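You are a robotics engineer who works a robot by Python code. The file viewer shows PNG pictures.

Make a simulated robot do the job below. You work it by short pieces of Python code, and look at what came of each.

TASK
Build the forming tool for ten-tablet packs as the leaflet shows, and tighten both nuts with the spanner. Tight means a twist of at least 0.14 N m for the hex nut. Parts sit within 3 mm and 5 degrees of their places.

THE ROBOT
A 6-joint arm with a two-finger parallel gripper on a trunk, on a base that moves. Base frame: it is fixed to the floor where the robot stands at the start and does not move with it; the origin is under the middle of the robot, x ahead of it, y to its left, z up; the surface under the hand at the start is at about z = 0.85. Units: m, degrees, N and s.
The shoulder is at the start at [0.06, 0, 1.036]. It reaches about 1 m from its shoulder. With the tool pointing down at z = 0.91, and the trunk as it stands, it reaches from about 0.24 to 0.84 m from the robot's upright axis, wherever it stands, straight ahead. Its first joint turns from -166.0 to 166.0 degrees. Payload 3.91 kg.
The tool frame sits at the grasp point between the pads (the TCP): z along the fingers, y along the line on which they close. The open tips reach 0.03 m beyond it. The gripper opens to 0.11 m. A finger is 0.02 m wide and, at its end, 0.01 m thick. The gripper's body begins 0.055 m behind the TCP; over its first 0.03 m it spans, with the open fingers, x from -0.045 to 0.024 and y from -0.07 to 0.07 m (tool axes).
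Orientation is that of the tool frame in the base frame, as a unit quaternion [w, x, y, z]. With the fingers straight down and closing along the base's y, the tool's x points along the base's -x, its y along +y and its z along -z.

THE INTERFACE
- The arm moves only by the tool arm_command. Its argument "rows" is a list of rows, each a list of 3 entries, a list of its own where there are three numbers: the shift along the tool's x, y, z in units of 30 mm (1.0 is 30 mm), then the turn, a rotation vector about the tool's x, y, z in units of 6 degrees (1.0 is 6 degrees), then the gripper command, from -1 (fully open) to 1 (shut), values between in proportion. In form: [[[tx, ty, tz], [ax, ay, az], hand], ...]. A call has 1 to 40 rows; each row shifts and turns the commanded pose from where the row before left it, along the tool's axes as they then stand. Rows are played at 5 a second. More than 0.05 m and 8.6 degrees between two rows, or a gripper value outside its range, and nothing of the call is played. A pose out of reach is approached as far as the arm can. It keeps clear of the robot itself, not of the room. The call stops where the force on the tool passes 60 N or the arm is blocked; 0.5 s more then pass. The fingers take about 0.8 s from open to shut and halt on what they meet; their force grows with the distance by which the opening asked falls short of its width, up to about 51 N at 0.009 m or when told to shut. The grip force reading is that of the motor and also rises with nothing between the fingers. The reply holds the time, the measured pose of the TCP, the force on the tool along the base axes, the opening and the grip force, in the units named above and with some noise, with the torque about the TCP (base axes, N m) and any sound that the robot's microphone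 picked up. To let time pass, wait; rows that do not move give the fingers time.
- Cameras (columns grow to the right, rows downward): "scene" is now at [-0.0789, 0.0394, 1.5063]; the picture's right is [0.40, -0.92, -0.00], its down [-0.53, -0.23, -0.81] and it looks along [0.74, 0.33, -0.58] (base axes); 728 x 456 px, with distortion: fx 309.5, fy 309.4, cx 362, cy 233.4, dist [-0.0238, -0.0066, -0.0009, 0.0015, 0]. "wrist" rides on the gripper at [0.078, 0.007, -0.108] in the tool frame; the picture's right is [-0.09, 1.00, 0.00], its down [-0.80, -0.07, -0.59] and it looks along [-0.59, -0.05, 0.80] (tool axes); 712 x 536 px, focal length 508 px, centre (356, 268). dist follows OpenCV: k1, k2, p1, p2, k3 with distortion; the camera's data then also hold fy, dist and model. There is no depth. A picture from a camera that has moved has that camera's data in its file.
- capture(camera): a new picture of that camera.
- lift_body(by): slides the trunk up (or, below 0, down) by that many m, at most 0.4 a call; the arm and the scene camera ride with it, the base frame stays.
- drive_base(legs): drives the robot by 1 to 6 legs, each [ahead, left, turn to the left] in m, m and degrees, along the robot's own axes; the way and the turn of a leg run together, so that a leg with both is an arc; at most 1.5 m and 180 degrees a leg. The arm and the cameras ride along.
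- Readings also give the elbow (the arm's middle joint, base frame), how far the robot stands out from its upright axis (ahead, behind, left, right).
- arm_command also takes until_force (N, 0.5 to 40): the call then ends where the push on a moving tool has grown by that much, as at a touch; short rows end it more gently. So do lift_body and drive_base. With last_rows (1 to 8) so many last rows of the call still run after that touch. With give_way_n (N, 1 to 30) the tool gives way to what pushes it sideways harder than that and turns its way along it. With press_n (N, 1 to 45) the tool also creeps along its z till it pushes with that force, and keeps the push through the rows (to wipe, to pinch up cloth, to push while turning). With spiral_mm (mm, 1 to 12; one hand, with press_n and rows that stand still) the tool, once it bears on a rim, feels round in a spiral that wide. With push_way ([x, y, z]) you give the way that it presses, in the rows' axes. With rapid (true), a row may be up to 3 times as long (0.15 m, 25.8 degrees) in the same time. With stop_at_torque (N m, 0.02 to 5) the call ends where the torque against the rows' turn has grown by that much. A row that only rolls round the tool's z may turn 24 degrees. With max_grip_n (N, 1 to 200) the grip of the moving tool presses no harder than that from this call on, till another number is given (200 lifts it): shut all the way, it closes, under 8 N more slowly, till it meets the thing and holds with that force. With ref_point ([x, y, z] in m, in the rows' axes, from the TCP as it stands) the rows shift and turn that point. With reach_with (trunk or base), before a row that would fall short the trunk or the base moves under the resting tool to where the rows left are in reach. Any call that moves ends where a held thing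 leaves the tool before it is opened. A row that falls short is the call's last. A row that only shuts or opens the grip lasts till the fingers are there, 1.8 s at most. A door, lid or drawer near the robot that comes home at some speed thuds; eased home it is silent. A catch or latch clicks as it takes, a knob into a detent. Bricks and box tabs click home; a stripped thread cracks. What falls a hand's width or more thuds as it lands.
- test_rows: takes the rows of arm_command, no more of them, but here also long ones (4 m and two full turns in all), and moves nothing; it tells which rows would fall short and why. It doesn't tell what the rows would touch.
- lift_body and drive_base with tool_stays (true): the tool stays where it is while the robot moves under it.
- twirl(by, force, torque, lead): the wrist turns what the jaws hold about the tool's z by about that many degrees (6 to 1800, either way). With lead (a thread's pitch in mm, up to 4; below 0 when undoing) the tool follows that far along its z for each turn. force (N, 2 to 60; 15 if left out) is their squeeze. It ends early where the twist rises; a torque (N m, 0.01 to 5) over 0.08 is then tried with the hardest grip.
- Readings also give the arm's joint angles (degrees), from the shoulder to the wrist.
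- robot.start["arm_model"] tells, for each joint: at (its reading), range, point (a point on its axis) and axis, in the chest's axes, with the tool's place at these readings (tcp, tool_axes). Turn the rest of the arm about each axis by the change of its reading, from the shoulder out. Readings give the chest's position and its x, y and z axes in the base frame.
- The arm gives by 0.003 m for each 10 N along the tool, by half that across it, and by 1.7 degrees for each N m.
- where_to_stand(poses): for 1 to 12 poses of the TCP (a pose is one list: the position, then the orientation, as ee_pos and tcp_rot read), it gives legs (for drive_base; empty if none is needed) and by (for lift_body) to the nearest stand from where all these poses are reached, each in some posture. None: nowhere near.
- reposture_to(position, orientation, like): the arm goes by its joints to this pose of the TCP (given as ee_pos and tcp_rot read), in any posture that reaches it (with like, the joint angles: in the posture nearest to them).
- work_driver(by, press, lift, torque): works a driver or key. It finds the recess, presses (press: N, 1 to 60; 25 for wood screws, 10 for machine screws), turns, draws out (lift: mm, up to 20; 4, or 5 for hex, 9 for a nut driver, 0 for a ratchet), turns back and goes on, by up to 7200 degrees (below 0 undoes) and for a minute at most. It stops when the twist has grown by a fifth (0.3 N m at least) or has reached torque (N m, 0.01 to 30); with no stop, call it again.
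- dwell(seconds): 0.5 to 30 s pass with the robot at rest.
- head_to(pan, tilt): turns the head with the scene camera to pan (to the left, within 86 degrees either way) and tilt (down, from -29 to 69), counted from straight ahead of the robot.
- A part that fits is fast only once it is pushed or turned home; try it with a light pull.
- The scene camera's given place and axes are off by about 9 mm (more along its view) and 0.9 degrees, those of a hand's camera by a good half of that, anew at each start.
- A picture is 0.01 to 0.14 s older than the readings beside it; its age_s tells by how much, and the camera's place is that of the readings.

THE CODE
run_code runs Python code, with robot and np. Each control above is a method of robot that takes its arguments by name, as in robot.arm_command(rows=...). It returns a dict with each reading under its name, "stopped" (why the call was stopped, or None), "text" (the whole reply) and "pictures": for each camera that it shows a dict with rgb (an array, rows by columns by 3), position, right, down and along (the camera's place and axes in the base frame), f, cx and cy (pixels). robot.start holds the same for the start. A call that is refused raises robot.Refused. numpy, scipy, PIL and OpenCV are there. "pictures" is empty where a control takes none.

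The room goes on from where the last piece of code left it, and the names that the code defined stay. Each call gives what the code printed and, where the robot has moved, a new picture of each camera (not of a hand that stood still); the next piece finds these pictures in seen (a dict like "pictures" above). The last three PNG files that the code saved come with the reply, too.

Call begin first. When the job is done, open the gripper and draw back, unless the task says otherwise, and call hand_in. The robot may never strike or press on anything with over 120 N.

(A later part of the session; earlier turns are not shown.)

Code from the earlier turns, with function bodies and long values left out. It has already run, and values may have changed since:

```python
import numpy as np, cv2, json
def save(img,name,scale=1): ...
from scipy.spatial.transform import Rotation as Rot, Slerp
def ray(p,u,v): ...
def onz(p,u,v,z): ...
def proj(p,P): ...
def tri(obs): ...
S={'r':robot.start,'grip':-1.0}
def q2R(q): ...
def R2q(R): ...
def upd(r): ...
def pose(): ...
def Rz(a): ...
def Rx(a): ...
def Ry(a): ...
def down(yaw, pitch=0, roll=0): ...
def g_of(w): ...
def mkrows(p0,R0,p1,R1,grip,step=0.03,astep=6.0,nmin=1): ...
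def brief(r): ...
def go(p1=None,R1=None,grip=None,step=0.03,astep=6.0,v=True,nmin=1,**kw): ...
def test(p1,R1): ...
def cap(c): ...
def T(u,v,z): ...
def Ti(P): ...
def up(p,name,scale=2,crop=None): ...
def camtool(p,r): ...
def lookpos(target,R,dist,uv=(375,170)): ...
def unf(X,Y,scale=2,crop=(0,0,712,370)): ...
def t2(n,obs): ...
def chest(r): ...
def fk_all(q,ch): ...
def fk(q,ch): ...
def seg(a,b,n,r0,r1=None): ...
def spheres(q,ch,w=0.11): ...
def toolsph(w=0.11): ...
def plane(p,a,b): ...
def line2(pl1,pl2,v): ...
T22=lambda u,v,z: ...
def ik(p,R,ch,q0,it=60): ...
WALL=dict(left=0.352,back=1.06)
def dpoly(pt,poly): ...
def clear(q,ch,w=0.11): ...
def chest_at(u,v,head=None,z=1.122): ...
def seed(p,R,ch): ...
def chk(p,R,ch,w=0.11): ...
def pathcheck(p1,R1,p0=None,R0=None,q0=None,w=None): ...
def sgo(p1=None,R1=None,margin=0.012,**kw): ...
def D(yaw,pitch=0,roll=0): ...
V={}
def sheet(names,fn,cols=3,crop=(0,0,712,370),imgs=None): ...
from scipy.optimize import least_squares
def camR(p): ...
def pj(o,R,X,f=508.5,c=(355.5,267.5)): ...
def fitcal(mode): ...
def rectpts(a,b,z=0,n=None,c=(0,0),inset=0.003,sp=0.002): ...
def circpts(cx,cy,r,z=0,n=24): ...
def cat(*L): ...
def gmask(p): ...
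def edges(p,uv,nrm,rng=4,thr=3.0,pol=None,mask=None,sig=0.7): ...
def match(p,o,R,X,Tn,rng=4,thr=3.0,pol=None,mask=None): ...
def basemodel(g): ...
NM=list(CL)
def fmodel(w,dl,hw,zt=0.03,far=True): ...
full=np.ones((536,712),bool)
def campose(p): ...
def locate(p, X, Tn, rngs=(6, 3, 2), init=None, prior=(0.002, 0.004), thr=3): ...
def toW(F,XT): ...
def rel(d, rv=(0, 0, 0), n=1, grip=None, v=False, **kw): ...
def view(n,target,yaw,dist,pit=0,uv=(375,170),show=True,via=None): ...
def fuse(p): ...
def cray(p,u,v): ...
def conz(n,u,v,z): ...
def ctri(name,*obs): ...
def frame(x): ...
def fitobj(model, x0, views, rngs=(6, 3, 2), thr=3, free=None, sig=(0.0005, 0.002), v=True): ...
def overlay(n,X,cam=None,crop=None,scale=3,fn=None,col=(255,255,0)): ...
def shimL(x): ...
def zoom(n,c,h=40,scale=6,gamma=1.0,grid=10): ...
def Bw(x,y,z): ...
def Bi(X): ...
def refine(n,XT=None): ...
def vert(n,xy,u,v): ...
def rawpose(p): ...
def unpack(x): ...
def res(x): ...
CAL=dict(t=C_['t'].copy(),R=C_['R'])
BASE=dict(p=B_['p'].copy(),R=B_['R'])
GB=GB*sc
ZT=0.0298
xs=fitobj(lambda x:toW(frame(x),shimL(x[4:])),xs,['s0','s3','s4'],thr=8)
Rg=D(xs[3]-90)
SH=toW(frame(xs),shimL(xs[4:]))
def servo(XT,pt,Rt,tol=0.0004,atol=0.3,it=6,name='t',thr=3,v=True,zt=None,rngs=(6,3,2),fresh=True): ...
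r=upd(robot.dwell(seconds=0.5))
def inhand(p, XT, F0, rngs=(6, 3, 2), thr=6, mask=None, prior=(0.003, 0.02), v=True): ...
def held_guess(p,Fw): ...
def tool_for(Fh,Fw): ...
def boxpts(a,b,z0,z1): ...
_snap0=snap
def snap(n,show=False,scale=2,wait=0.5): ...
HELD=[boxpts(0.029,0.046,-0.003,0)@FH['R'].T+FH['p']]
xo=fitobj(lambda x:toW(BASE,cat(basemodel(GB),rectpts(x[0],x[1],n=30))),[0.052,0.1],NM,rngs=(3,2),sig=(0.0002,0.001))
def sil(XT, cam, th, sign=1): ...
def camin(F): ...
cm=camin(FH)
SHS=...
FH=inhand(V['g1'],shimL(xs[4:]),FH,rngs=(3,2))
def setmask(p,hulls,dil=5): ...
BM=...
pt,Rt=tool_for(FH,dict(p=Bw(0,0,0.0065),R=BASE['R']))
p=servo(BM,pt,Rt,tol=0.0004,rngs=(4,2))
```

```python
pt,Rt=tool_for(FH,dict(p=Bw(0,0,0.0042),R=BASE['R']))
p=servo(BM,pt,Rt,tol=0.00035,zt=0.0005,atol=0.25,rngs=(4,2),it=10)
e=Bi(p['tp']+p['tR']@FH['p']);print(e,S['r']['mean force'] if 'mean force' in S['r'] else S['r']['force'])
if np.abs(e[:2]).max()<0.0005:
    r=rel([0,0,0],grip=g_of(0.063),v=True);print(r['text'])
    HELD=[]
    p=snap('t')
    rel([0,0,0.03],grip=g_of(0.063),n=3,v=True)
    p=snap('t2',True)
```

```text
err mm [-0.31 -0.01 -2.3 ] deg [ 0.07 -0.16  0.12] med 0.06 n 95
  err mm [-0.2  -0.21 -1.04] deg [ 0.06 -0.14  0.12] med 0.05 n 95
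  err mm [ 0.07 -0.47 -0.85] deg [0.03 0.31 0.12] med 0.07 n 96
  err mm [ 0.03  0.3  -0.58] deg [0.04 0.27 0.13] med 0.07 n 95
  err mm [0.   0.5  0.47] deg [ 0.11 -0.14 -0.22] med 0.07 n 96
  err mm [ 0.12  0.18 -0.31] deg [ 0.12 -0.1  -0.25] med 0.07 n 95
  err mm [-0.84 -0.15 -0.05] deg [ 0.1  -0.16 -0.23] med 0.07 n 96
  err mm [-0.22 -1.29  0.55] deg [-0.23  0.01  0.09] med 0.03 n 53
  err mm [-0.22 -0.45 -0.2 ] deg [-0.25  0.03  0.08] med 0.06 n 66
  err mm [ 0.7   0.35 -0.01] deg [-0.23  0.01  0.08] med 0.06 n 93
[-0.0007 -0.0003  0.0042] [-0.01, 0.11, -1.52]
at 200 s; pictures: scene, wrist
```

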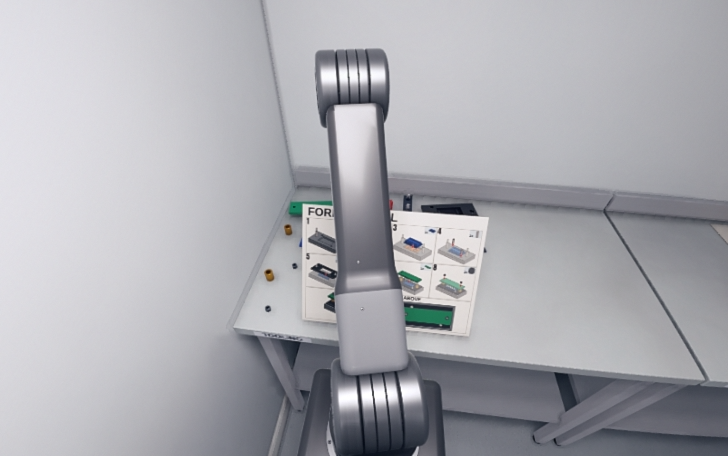

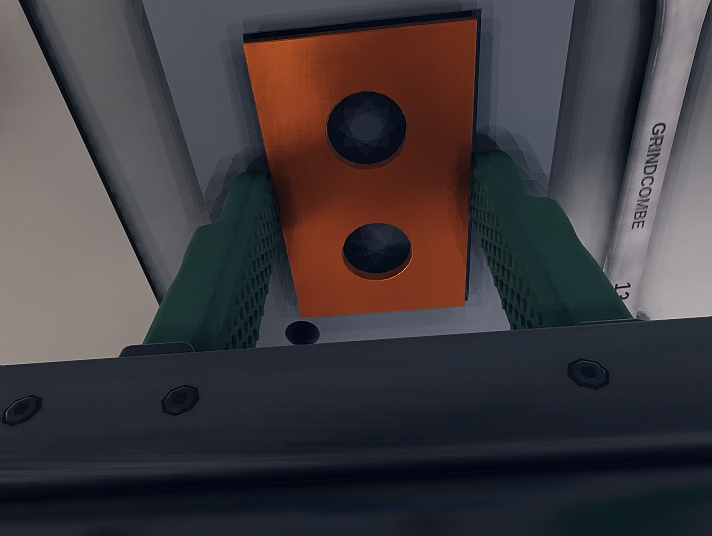

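```python
def seq(steps,grip=None,v=False,**kw):
    # steps: list of (shift, turn in degrees) in base axes, one row each
    p0,R=pose();rows=[]
    if grip is not None: S['grip']=grip
    for d,rv in steps:
        R1=Rot.from_rotvec(np.radians(rv)).as_matrix()@R
        rows+=mkrows(p0,R,p0+np.array(d,float),R1,S['grip']);R=R1
    r=upd(robot.arm_command(rows=rows,**kw))
    if v: brief(r)
    return r
BK=(T(0,0.002,0.004),T(0.7,0.0,0.9))
def nudge(d,rv=(0,0,0),bk=None):
    b,br=bk or BK;z=np.zeros(3)
    return seq([(np.array(d)+b,np.array(rv)+br),(z,z),(-b/2,-br/2),(-b/2,-br/2)])
def servo(XT,pt,Rt,tol=0.0003,atol=0.25,it=8,name='t',thr=3,v=True,zt=None,rngs=(6,3,2),bk=None,loc=None):
    for i in range(it):
        p=snap(name);c,x,m,k=(loc(p) if loc else locate(p,*XT,thr=thr,rngs=rngs));p['tp'],p['tR']=c[2],c[3]
        d=pt-c[2];rv=np.degrees(Rot.from_matrix(Rt@c[3].T).as_rotvec())
        if v: print('  err mm',np.round(Ti(d)*1000,2),'deg',np.round(Ti(rv),2),'med',round(m,2),'n',k)
        p['ok']=bool(np.abs(Ti(d)[:2]).max()<tol and abs(d[2])<(zt or tol*1.5) and np.abs(rv).max()<atol)
        if p['ok']: break
        if i<it-1: nudge(d*0.9,rv*0.8,bk)
    return p
p=servo(BM,pt,Rt,tol=0.0002,zt=0.0004,atol=0.2,rngs=(4,2),it=8)
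print(p['ok'])
```

```text
err mm [0.7  0.34 0.01] deg [-0.23  0.    0.07] med 0.05 n 93
  err mm [-0.4   0.27  0.36] deg [ 0.38 -0.03 -0.13] med 0.07 n 95
  err mm [1.26 0.23 0.41] deg [-0.06  0.55 -0.17] med 0.1 n 108
  err mm [0.65 0.09 0.28] deg [-0.05 -0.34  0.24] med 0.08 n 99
  err mm [ 0.64 -0.25 -1.12] deg [-0.02 -0.02  0.06] med 0.07 n 93
  err mm [-0.76 -0.7   0.45] deg [-0.05 -0.17 -0.13] med 0.05 n 56
  err mm [0.09 1.21 0.45] deg [-0.08  0.28 -0.11] med 0.08 n 95
  err mm [-0.74  0.02  0.29] deg [ 0.01 -0.36 -0.08] med 0.06 n 96
False
at 212 s; pictures: scene, wrist
```

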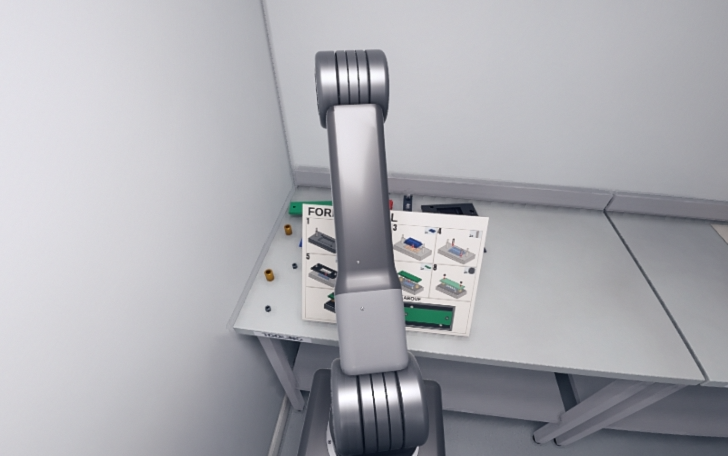

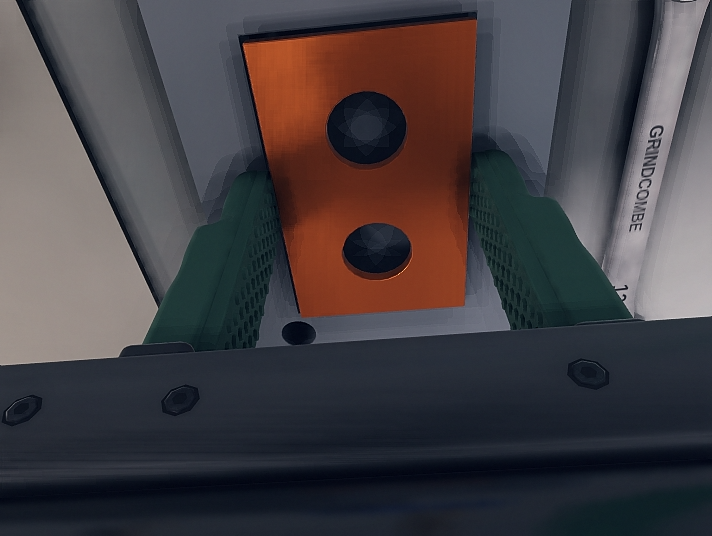

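```python
def servo(XT,pt,Rt,tol=0.0003,atol=0.3,it=12,nmin=1,name='t',thr=3,v=True,zt=None,rngs=(6,3,2),loc=None):
    n=0;na=0
    for i in range(it):
        p=snap(name);c,x,m,k=(loc(p) if loc else locate(p,*XT,thr=thr,rngs=rngs));p['tp'],p['tR']=c[2],c[3]
        d=pt-c[2];rv=np.degrees(Rot.from_matrix(Rt@c[3].T).as_rotvec())
        if v: print('  err mm',np.round(Ti(d)*1000,2),'deg',np.round(Ti(rv),2),'med',round(m,2),'n',k)
        big=np.linalg.norm(d)>0.0025
        n=0 if big else n+1
        p['ok']=bool(np.abs(Ti(d)[:2]).max()<tol and abs(d[2])<(zt or tol*2) and np.abs(rv).max()<atol)
        if p['ok'] and n>=nmin: break
        if i<it-1:
            dd=d*(1 if big else max(1/n,0.3))
            if np.linalg.norm(dd)<0.0002: dd=dd+np.array([0,0,0.0002*(1 if d[2]>0 else -1)])
            if np.abs(rv).max()>=atol: na+=1;rr=rv*max(1/na,0.4) if np.abs(rv).max()<0.7 else rv
            else: rr=(0,0,0)
            rel(dd,rr)
    return p
p=servo(BM,pt,Rt,tol=0.00035,zt=0.0007,atol=0.3,rngs=(4,2),it=16)
print(p['ok'])
if p['ok']:
    r=rel([0,0,0],grip=g_of(0.063),v=True);print(r['text'])
    HELD=[]
    p=snap('t')
    rel([0,0,0.03],grip=g_of(0.063),n=3,v=True)
    p=snap('t2',True)
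```

```text
err mm [-0.74  0.01  0.29] deg [ 0.01 -0.36 -0.07] med 0.06 n 96
  err mm [-0.47 -0.24 -0.47] deg [-0.04  0.07  0.43] med 0.07 n 96
  err mm [-0.33 -0.48 -0.23] deg [-0.01  0.09 -0.09] med 0.06 n 80
  err mm [ 0.59  0.33 -1.01] deg [ 0.02  0.07 -0.11] med 0.06 n 97
  err mm [0.71 0.1  0.29] deg [ 0.01  0.09 -0.11] med 0.07 n 94
  err mm [0.69 0.1  0.24] deg [ 0.01  0.11 -0.1 ] med 0.06 n 94
  err mm [0.7  0.1  0.26] deg [ 0.01  0.09 -0.1 ] med 0.07 n 94
  err mm [-0.36  0.75 -0.52] deg [ 0.02  0.07 -0.11] med 0.05 n 96
  err mm [-0.24  0.24 -0.08] deg [ 0.01  0.08 -0.1 ] med 0.06 n 95
True
t 220.4 pos [0.6732, 0.3306, 0.9107] q [0.001, 0.552, 0.834, -0.002] F [0.2, 0.1, -0.3] M [-0.08, -0.02, -0.03] open 0.0629 gf 0.0 stop None
time_s: 220.4
ee_pos: [0.6732, 0.3306, 0.9107]
tcp_rot: [0.001, 0.552, 0.834, -0.002]
force: [0.2, 0.1, -0.3]
mean force: [0.15, -0.22, -0.91]
moment: [-0.08, -0.02, -0.03]
opening: 0.0629
gripper_force: 0.0
joint angles: [-12.6, 54.0, 0.0, 81.1, -0.2, 45.0, 104.2]
elbow: [0.4545, 0.2519, 1.4084]
joints allow a turn about the tool's z of: [60.0, -270.0]
trunk travel left (down, up): [-0.529, 0.011]
robot x, y, heading: [0.1489, 0.0325, 24.2]
stands out: [0.657, 0.28, 0.28, 0.28]
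chest position: [0.1507, 0.0349, 1.1142]
chest axes: [[0.9104, 0.4137, -0.0016], [-0.4137, 0.9104, -0.0004], [0.0013, 0.001, 1.0]]
head pan, tilt: [4.9, 44.9]
t 222.0 pos [0.6718, 0.3316, 0.9424] q [0.001, 0.552, 0.834, -0.002] F [0.4, 0.6, -0.2] M [-0.01, -0.01, 0.01] open 0.0629 gf 0.1 stop None
at 222 s; pictures: scene, wrist, t2.png
```

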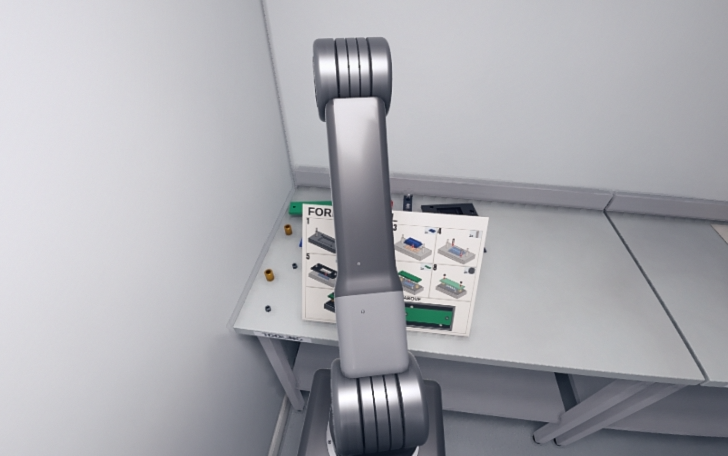

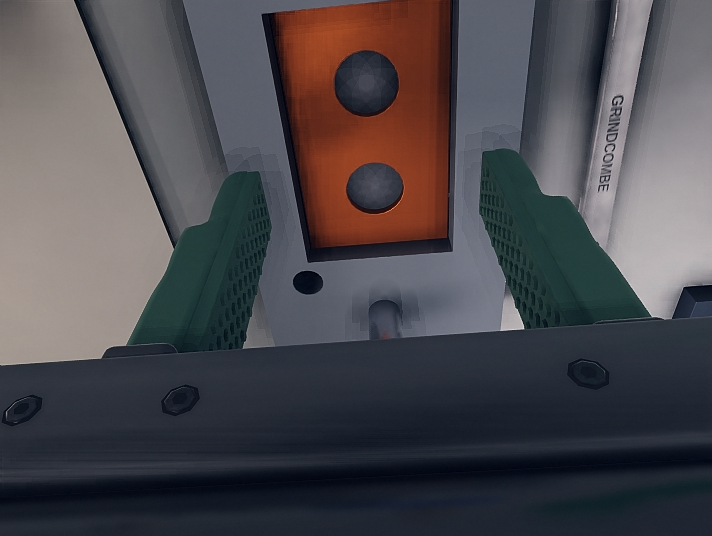

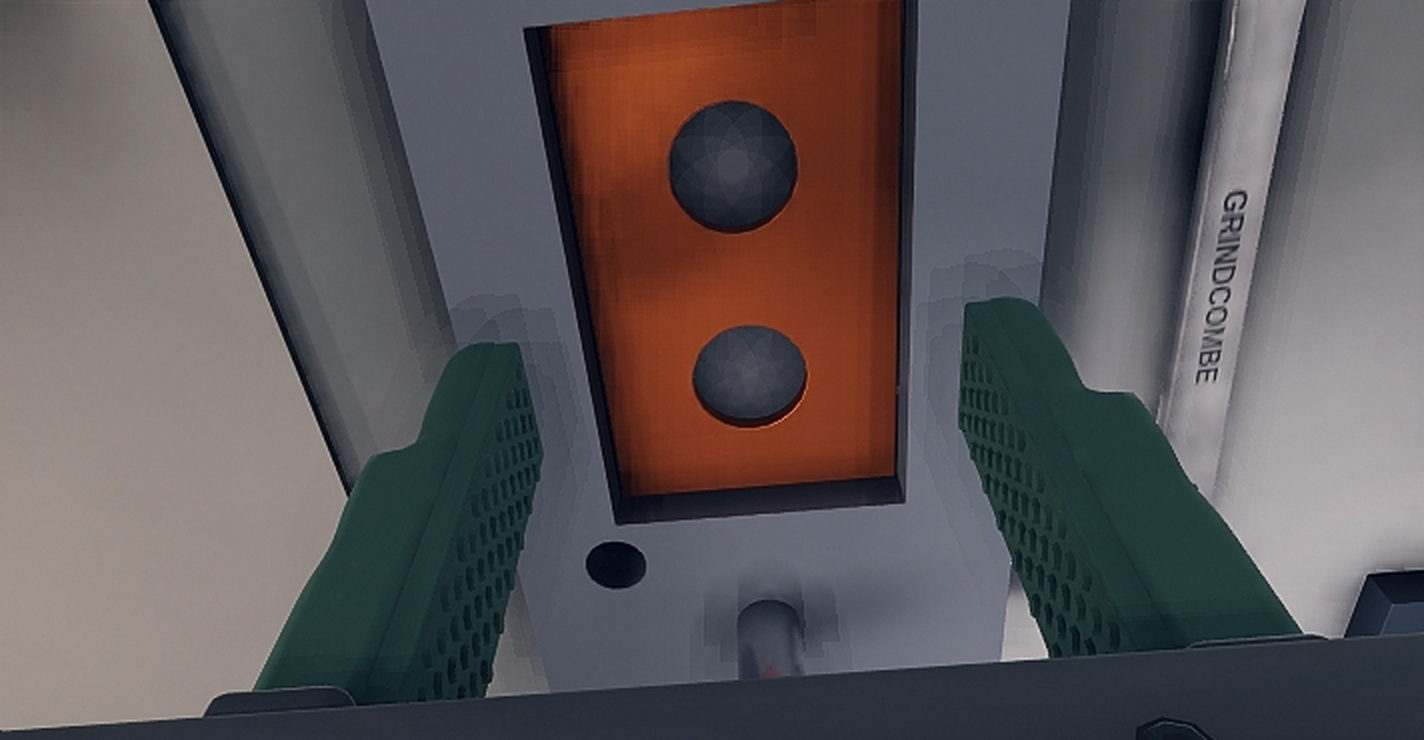

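```python
refine('t2',BM);cm=Bi(campose(V['t2'])[0])
x_=fitobj(lambda x:toW(dict(p=Bw(*x[:3]),R=BASE['R']@Rz(x[3])),cat(sil(circpts(0,-xs[6],xs[7]),cm,0.003,-1),sil(circpts(0,xs[6],xs[7]),cm,0.003,-1))),[0,0,-0.009,0],['t2'],sig=(1e-5,1e-5))
sgo(Bw(0,0,0.16),v=False,grip=-1)
def tryview(*a,**k):
    try: return view(*a,**k)
    except Exception as e: print(a[0],e)
sgo(T(0.80,0.05,1.04),D(40),v=False)
tryview('b0',(0.745,0.24,0.87),90,0.27,show=False)
tryview('b1',(0.745,0.23,0.87),150,0.27,show=False)
tryview('b2',(0.745,0.23,0.87),90,0.27,pit=-25,show=False)
tryview('g0',(0.89,0.23,0.885),80,0.33,show=False)
tryview('g1',(0.89,0.22,0.885),30,0.30,show=False,uv=(400,170))
tryview('b3',(0.745,0.23,0.87),20,0.27,show=False,uv=(420,150))
sheet([n for n in ['b0','b1','b2','b3','g0','g1'] if n in V],'sheet.png',2)
```

```text
fit [ 0.0001  0.0013 -0.0032  0.0203] med 0.232 n [41] shift mm [[0.0, 0.0, -0.0]]
b0 [0.7524 0.2036 1.0051] [-28.6, 49.5, 0.0, 69.9, -0.1, 60.5, -60.4]
b1 [0.7816 0.2139 1.0021] [-28.0, 53.2, 0.0, 62.9, 0.5, 64.0, -121.6]
b2 [0.7503 0.1392 0.9763] [-13.7, 48.7, 0.0, 75.8, 30.5, 52.7, -93.8]
g0 [0.8843 0.1652 1.0705] [-20.5, 59.8, 0.0, 37.7, 0.2, 82.7, -58.9]
g1 [0.8562 0.1749 1.0476] [-22.3, 57.2, 0.0, 46.7, -0.2, 76.2, -7.0]
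b3 unsafe {'leaf': (0.009, 5), 'left': (0.062, 4), 'back': 0.148, 'err': 0.0, 'q': array([-28.9037,  46.2822,   0.    ,  76.004 ,   0.0152,  57.6494,   9.6338])}
at 240 s; pictures: scene, wrist, sheet.png
```

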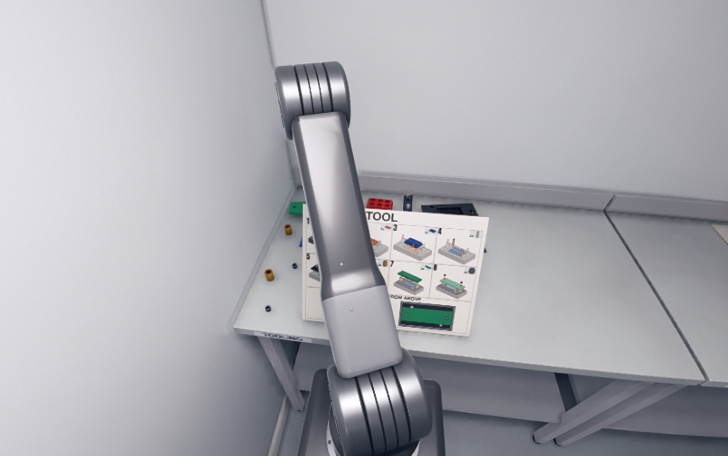

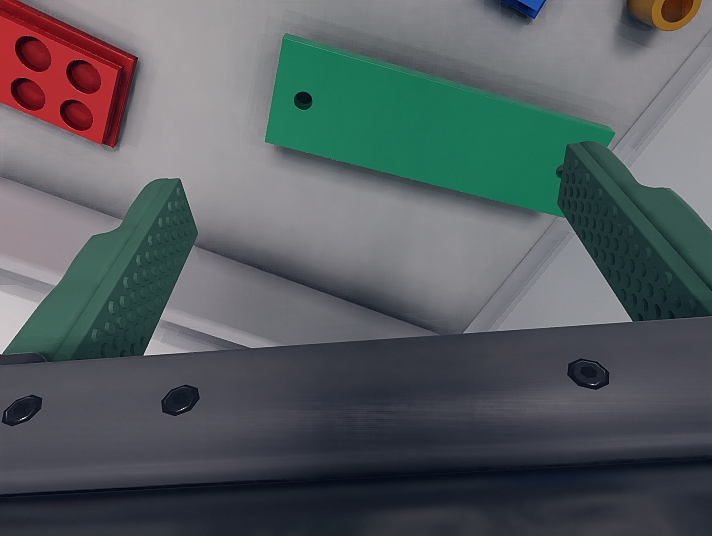

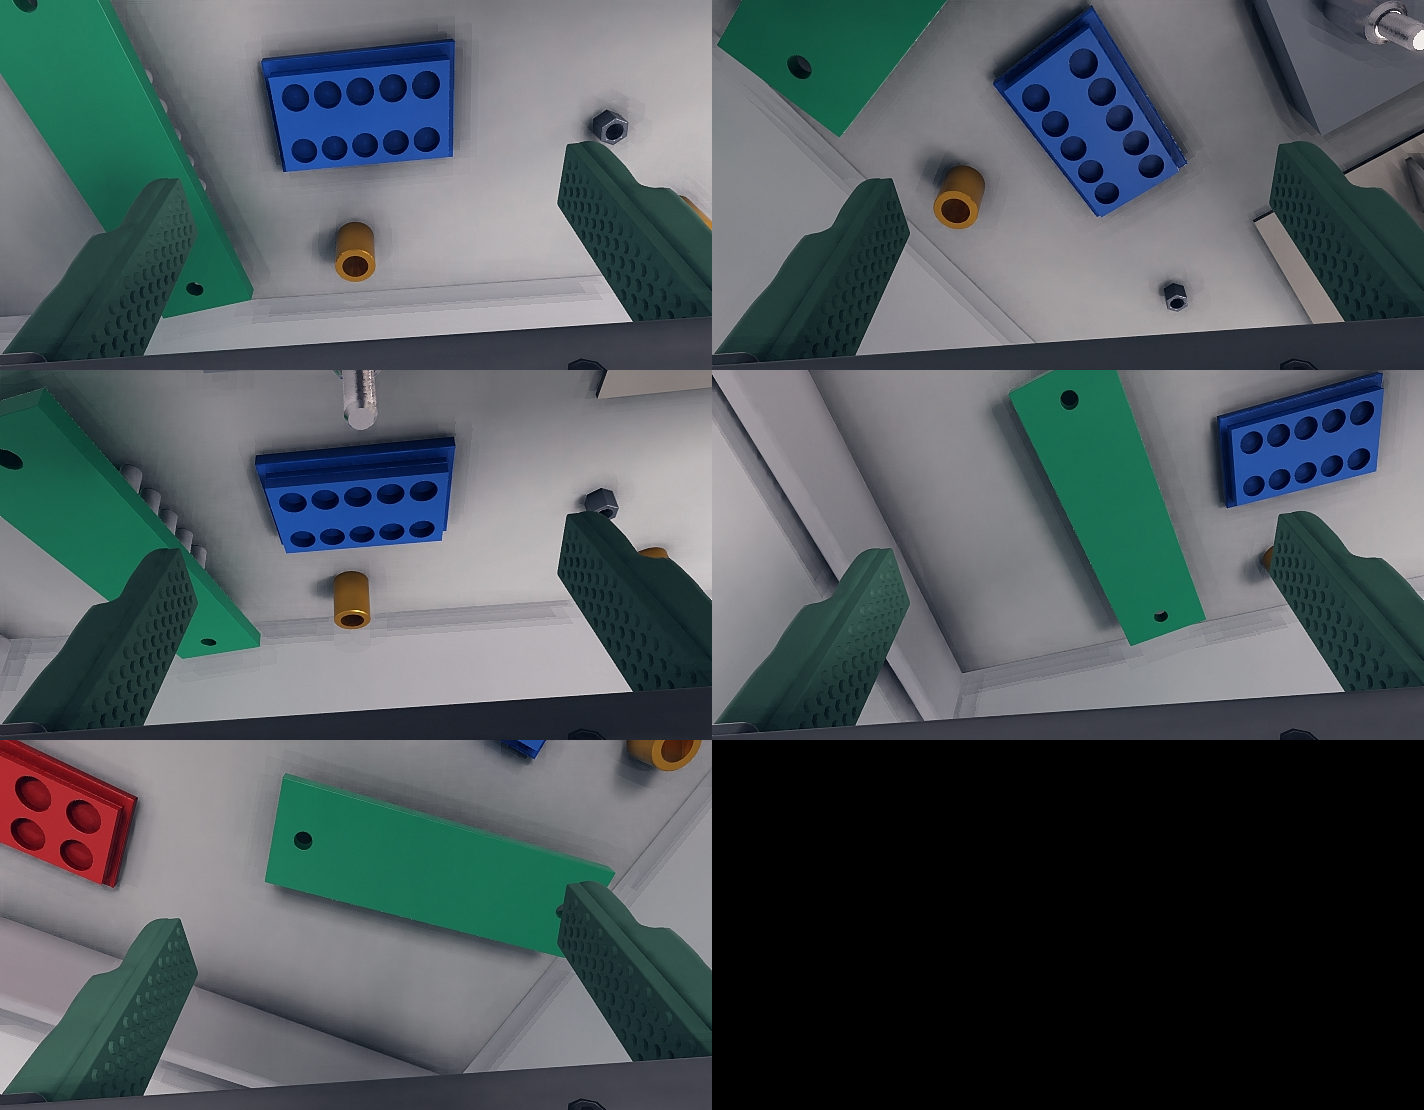

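```python
sgo(T(0.80,0.06,1.04),D(60),v=False)
view('k0',(0.749,0.032,0.875),90,0.25,show=False)
view('k1',(0.749,0.032,0.875),170,0.24,pit=-10,show=False)
for n in ('k0','k1'): print(refine(n,BM))
SHh=cat(circpts(0,-xs[6],xs[7]),circpts(0,xs[6],xs[7]))
ims=[overlay(n,toW(dict(p=Bw(0,0,-0.009),R=BASE['R']),shimL(xs[4:]))[0],crop=(250,40,510,300),scale=3) for n in ('k0','k1')]
sheet(None,'k.png',2,imgs=ims)
ims=[zoom('b0',(358,105),105,4,0.7),zoom('b2',(355,125),105,4,0.7),zoom('b1',(378,112),105,4,0.7),zoom('g0',(588,70),105,4,0.7)]
sheet(None,'sheet.png',2,imgs=ims)
```

```text
k0 [0.7542 0.0043 0.9915] [-9.5, 46.4, 0.0, 79.2, -0.2, 54.6, -79.6]
k1 [0.7957 0.0295 0.976 ] [-10.0, 55.6, 0.0, 62.9, 3.6, 70.8, -160.6]
(array([ 0.0008,  0.0005, -0.0008, -0.0004, -0.001 , -0.0004]), np.float64(0.12155483579408835), np.int64(402))
(array([ 0.    , -0.    , -0.0001, -0.0007, -0.0005, -0.0003]), np.float64(0.08119140435744716), np.int64(412))
at 247 s; pictures: scene, wrist, k.png, sheet.png
```

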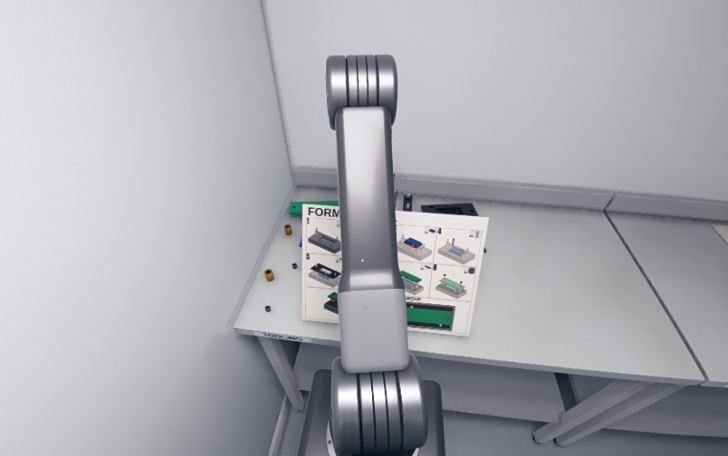

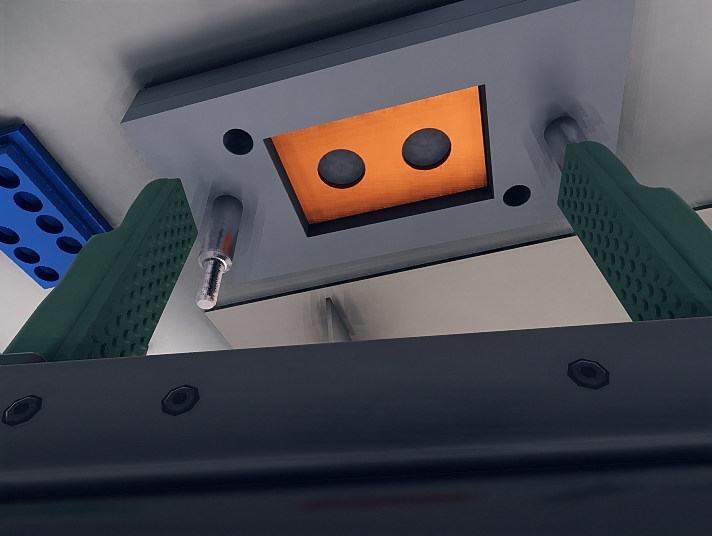

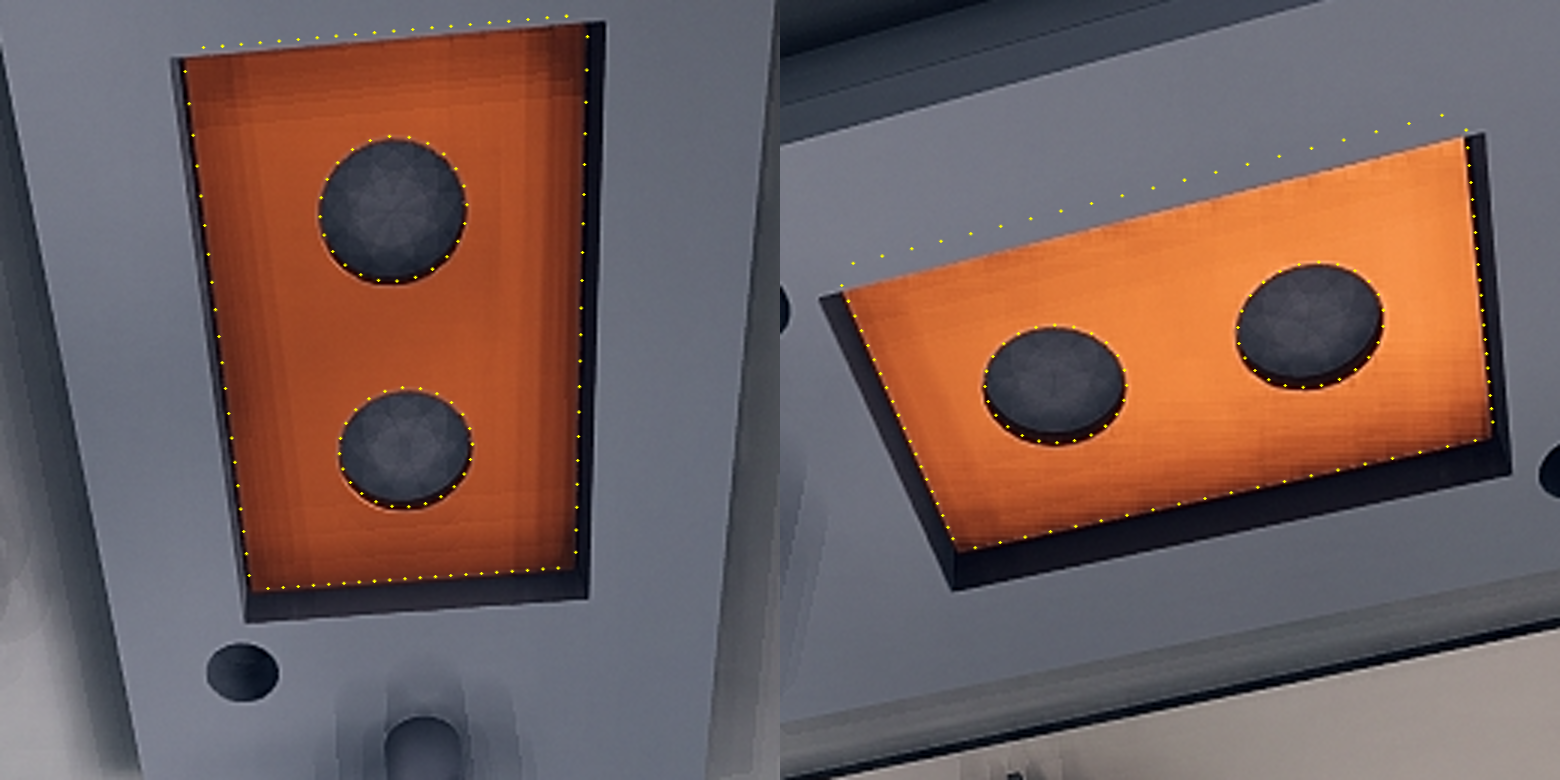

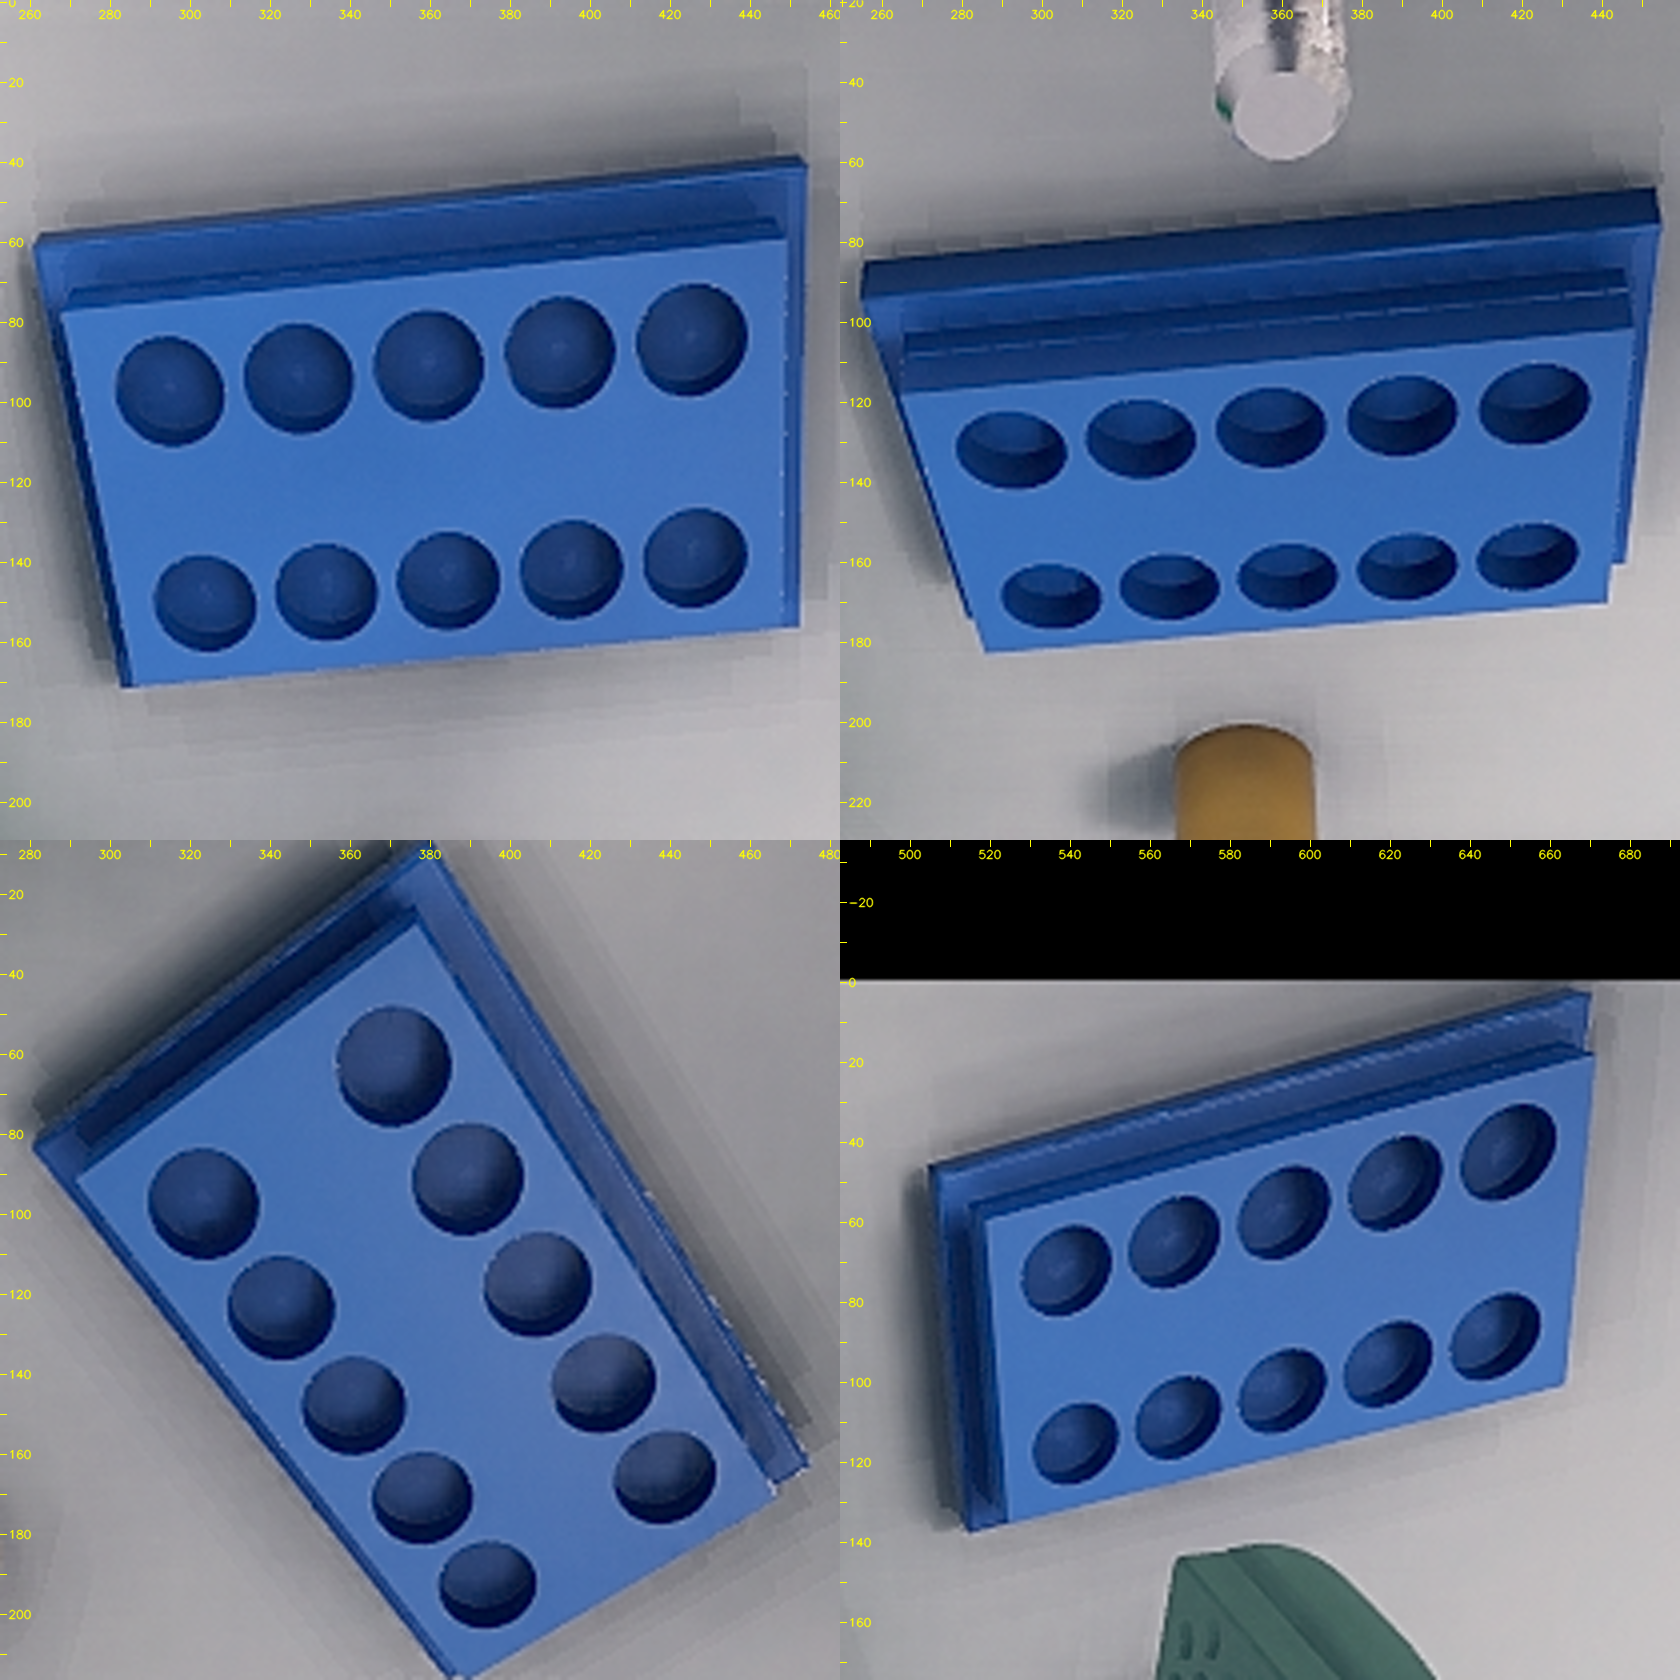

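```python
a=ctri('top BR',('b0',268.3,77),('b2',265.5,118),('b1',376.8,27),('g0',519,59))
b=ctri('top FR',('b0',448.5,59),('b2',448,101),('b1',466.5,170),('g0',670.5,18))
c=ctri('top FL',('b0',447.5,156.5),('b2',441.5,170),('g0',663.5,100.5))
d=ctri('top BL',('b0',286,171),('b2',286,182.5),('b1',291.5,91),('g0',524,135))
f1=ctri('flange BR',('b0',261,61.5),('b2',254.5,94),('g0',504.5,47.5));f2=ctri('flange FR',('b0',454.5,41),('b2',454.7,75),('b1',475,163))
f3=ctri('flange bottom FR',('b0',452.5,38),('b2',453,66.3));f4=ctri('flange BL',('b0',282.5,171),('b1',280.5,83.5),('g0',515,137))
cen=(a+b+c+d)/4;yaw=np.degrees(np.arctan2(*(d-a+c-b)[1::-1]));print(cen,yaw,np.linalg.norm(b-a),np.linalg.norm(a-d))
def dieL(x):
    L=[rectpts(x[0],x[1],n=20)]
    for i in range(-2,3):
        for s in (-1,1): L.append(circpts(s*x[2],i*x[3],x[4],n=12))
    return cat(*L)
xd=fitobj(lambda x:toW(frame(x),dieL(x[4:])),[*cen,yaw,0.023,0.042,0.0135,0.0155,0.0063],['b0','b1','b2','g0'],thr=6,rngs=(3,2))
for f in (f1,f2,f3,f4): print(frame(xd)['R'].T@(T(*f)-frame(xd)['p']))
ctri('sleeve2 top',('b0',355.5,265),('b1',243.5,210),('b2',352,250))
ctri('nut2 top',('b0',614,131),('b1',464,300))
ctri('green hole R',('g0',357,30),('g1',303,100),('b0',25,4));ctri('green hole L',('g0',449,246),('b0',195,289),('b1',87,66))
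ctri('green c',('g0',493,251),('b0',253,299),('b1',128,136),('b2',260,276))
ctri('corner',('g0',250,302),('g1',465,334))
for n,u,v in [('b0',260,298),('b0',598,275),('b2',30,265),('b2',550,230),('b1',320,341),('g1',700,40)]: print('wall foot',conz(n,u,v,0.85))
```

```text
top BR [0.7978 0.1963 0.8688] [(-0.9, -0.1), (0.0, -1.0), (1.1, 0.6), (-0.0, 1.3)]
top FR [0.7141 0.1966 0.8683] [(-1.0, -0.0), (0.4, -0.8), (0.6, 0.2), (0.1, 1.0)]
top FL [0.7142 0.2439 0.8694] [(-0.8, -0.6), (0.3, -0.4), (0.6, 0.7)]
top BL [0.7981 0.2443 0.8686] [(-0.8, -0.4), (0.2, -0.7), (0.8, -0.0), (0.3, 1.3)]
flange BR [0.8022 0.1914 0.8577] [(-1.7, -1.0), (0.1, -1.4), (1.3, 1.6)]
flange FR [0.7099 0.1919 0.8578] [(-1.0, 0.7), (1.1, -0.2), (0.3, -0.2)]
flange bottom FR [0.71   0.1914 0.8527] [(-1.0, 0.1), (1.1, -0.1)]
flange BL [0.8017 0.2496 0.8568] [(0.3, -0.4), (1.0, -0.1), (-0.5, 1.1)]
[0.756  0.2203 0.8688] 89.78891803557852 0.08363549119786001 0.04799899300188121
fit [ 0.7559  0.2203  0.8696 89.9448  0.024   0.0419  0.0135  0.0155  0.0065] med 0.062 n [200, 200, 198, 200] shift mm [[0.4, 0.1, -0.2], [-0.2, -0.3, -0.2], [-0.3, -0.0, -0.0], [0.1, 0.3, 0.4]]
[-0.0288 -0.0464 -0.0119]
[-0.0284  0.046  -0.0117]
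[-0.0289  0.0459 -0.0169]
[ 0.0294 -0.0457 -0.0127]
sleeve2 top [0.7673 0.3004 0.8809] [(-1.3, 0.8), (0.7, 0.5), (0.6, -0.7)]
nut2 top [0.6263 0.2432 0.8576] [(-0.5, -1.1), (-0.4, 0.9)]
green hole R [0.8836 0.1526 0.8881] [(0.4, 1.9), (0.9, 0.7), (-1.0, -4.2)]
green hole L [0.8589 0.3029 0.8868] [(-0.6, 0.8), (-0.4, -0.8), (1.3, 1.4)]
green c [0.8289 0.3144 0.8867] [(0.7, -0.7), (-2.2, 0.5), (-0.7, 1.6), (0.5, -1.0)]
corner [1.0443 0.3665 0.8174] [(-0.0, 1.1), (-0.7, -0.9)]
wall foot [0.8352 0.3436 0.85  ]
wall foot [0.6125 0.3459 0.85  ]
wall foot [1.0127 0.3402 0.85  ]
wall foot [0.6283 0.3458 0.85  ]
wall foot [0.6453 0.3472 0.85  ]
wall foot [0.7716 0.3437 0.85  ]
at 247 s; pictures: none, as the robot has not moved
```

```python
WALL['left']=0.344
DI=toW(frame(xd),dieL(xd[4:]))
sgo(T(0.79,0.04,1.0),D(100),v=False,astep=8)
sgo(T(0.79,0.10,1.0),D(0),v=False,astep=8,grip=g_of(0.066))
Rg=D(xd[3]-90)
print(pathcheck(T(xd[0],xd[1],0.97),Rg))
sgo(T(xd[0],xd[1],0.97),Rg)
print(pathcheck(T(xd[0],xd[1],0.89),Rg))
sgo(T(xd[0],xd[1],0.92),Rg)
p=servo(DI,T(xd[0],xd[1],xd[2]+ZT+0.006),Rg,tol=0.0007,thr=6,atol=0.4)
```

```text
{'leaf': (0.043, 5), 'left': (0.026, 4), 'back': 0.229, 'err': 0.0, 'q': array([-29.9735,  53.7172,   0.    ,  68.4698,   0.005 ,  57.7663,  30.759 ])}
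t 254.1 pos [0.6044, 0.5091, 0.9698] q [0.0, -0.205, 0.979, -0.003] F [0.4, 0.0, 0.3] M [-0.02, 0.01, 0.0] open 0.0709 gf 0.1 stop None
{'leaf': (0.041, 5), 'left': (0.023, 4), 'back': 0.256, 'err': 0.0, 'q': array([-29.818 ,  60.9728,   0.    ,  69.2118,   0.0428,  49.7599,  30.5826])}
t 255.2 pos [0.6029, 0.5049, 0.9167] q [0.003, -0.205, 0.979, 0.002] F [0.6, -0.3, -0.7] M [-0.02, 0.03, 0.0] open 0.068 gf 0.1 stop None
  err mm [ -0.21   1.37 -10.89] deg [-0.1   0.37  0.04] med 0.49 n 13
  err mm [ 0.41 -0.55 -1.35] deg [-0.2   0.08 -0.27] med 0.35 n 10
at 258 s; pictures: scene, wrist
```

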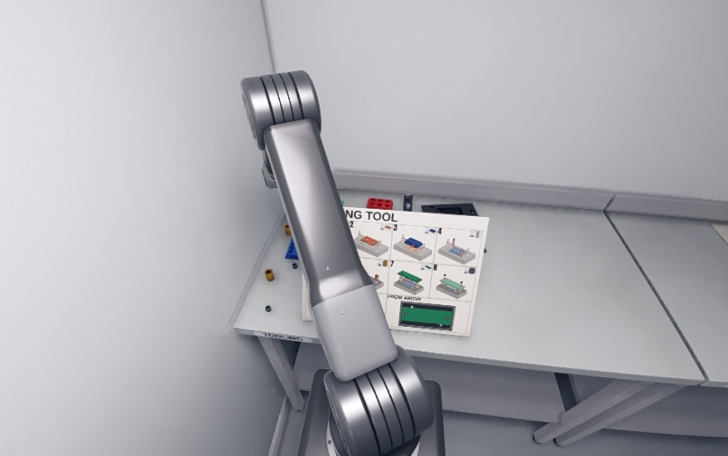

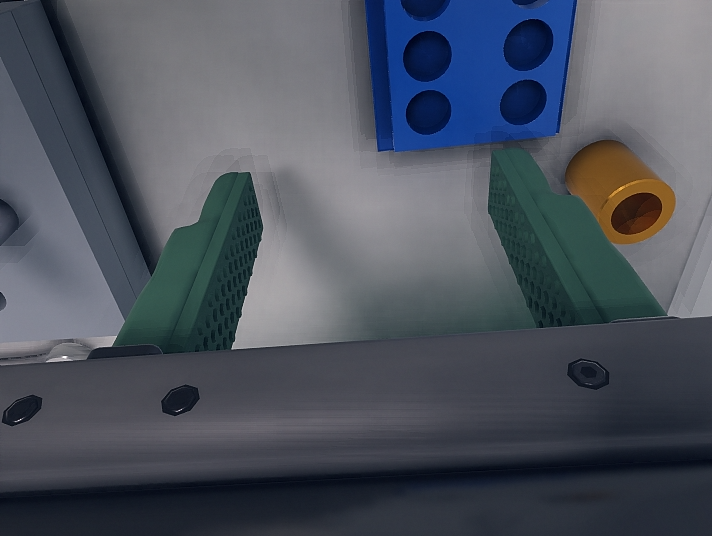

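```python
print(S['r']['text'])
V['m0']=V['t']
sgo(T(0.76,0.21,0.99),Rg,v=False)
sgo(T(0.76,0.19,1.0),D(90),v=False,grip=-1)
tryview('b0',(0.725,0.255,0.87),90,0.27,show=False)
tryview('b1',(0.70,0.25,0.87),150,0.27,show=False)
tryview('b2',(0.71,0.25,0.87),115,0.27,pit=-20,show=False)
sheet(['m0','b0','b1','b2'],'sheet.png',2)
```

```text
time_s: 257.5
ee_pos: [0.6026, 0.5073, 0.9066]
tcp_rot: [0.0, -0.207, 0.978, 0.002]
force: [0.1, 0.0, 0.3]
mean force: [0.27, 0.29, -0.15]
moment: [-0.01, 0.03, 0.01]
opening: 0.068
gripper_force: 0.0
joint angles: [-30.0, 59.1, 0.0, 69.8, 0.2, 50.9, 30.4]
elbow: [0.4032, 0.3372, 1.3796]
trunk travel left (down, up): [-0.529, 0.011]
robot x, y, heading: [0.1489, 0.0325, 24.2]
stands out: [0.656, 0.28, 0.353, 0.28]
chest position: [0.1497, 0.0367, 1.1137]
chest axes: [[0.9104, 0.4137, -0.0015], [-0.4137, 0.9104, -0.0011], [0.0009, 0.0016, 1.0]]
head pan, tilt: [4.9, 44.9]
b0 [0.7298 0.216  1.005 ] [-30.9, 48.0, 0.0, 72.9, -0.1, 59.1, -58.2]
b1 unsafe {'leaf': (0.042, 5), 'left': (0.011, 4), 'back': 0.227, 'err': 0.0, 'q': array([ -32.0898,   49.6652,    0.    ,   69.8388,    0.0351,   60.4492, -117.1882])}
b2 [0.7513 0.1768 0.9841] [-19.0, 51.6, 0.0, 67.9, 22.5, 63.9, -105.8]
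at 266 s; pictures: scene, wrist, sheet.png
```

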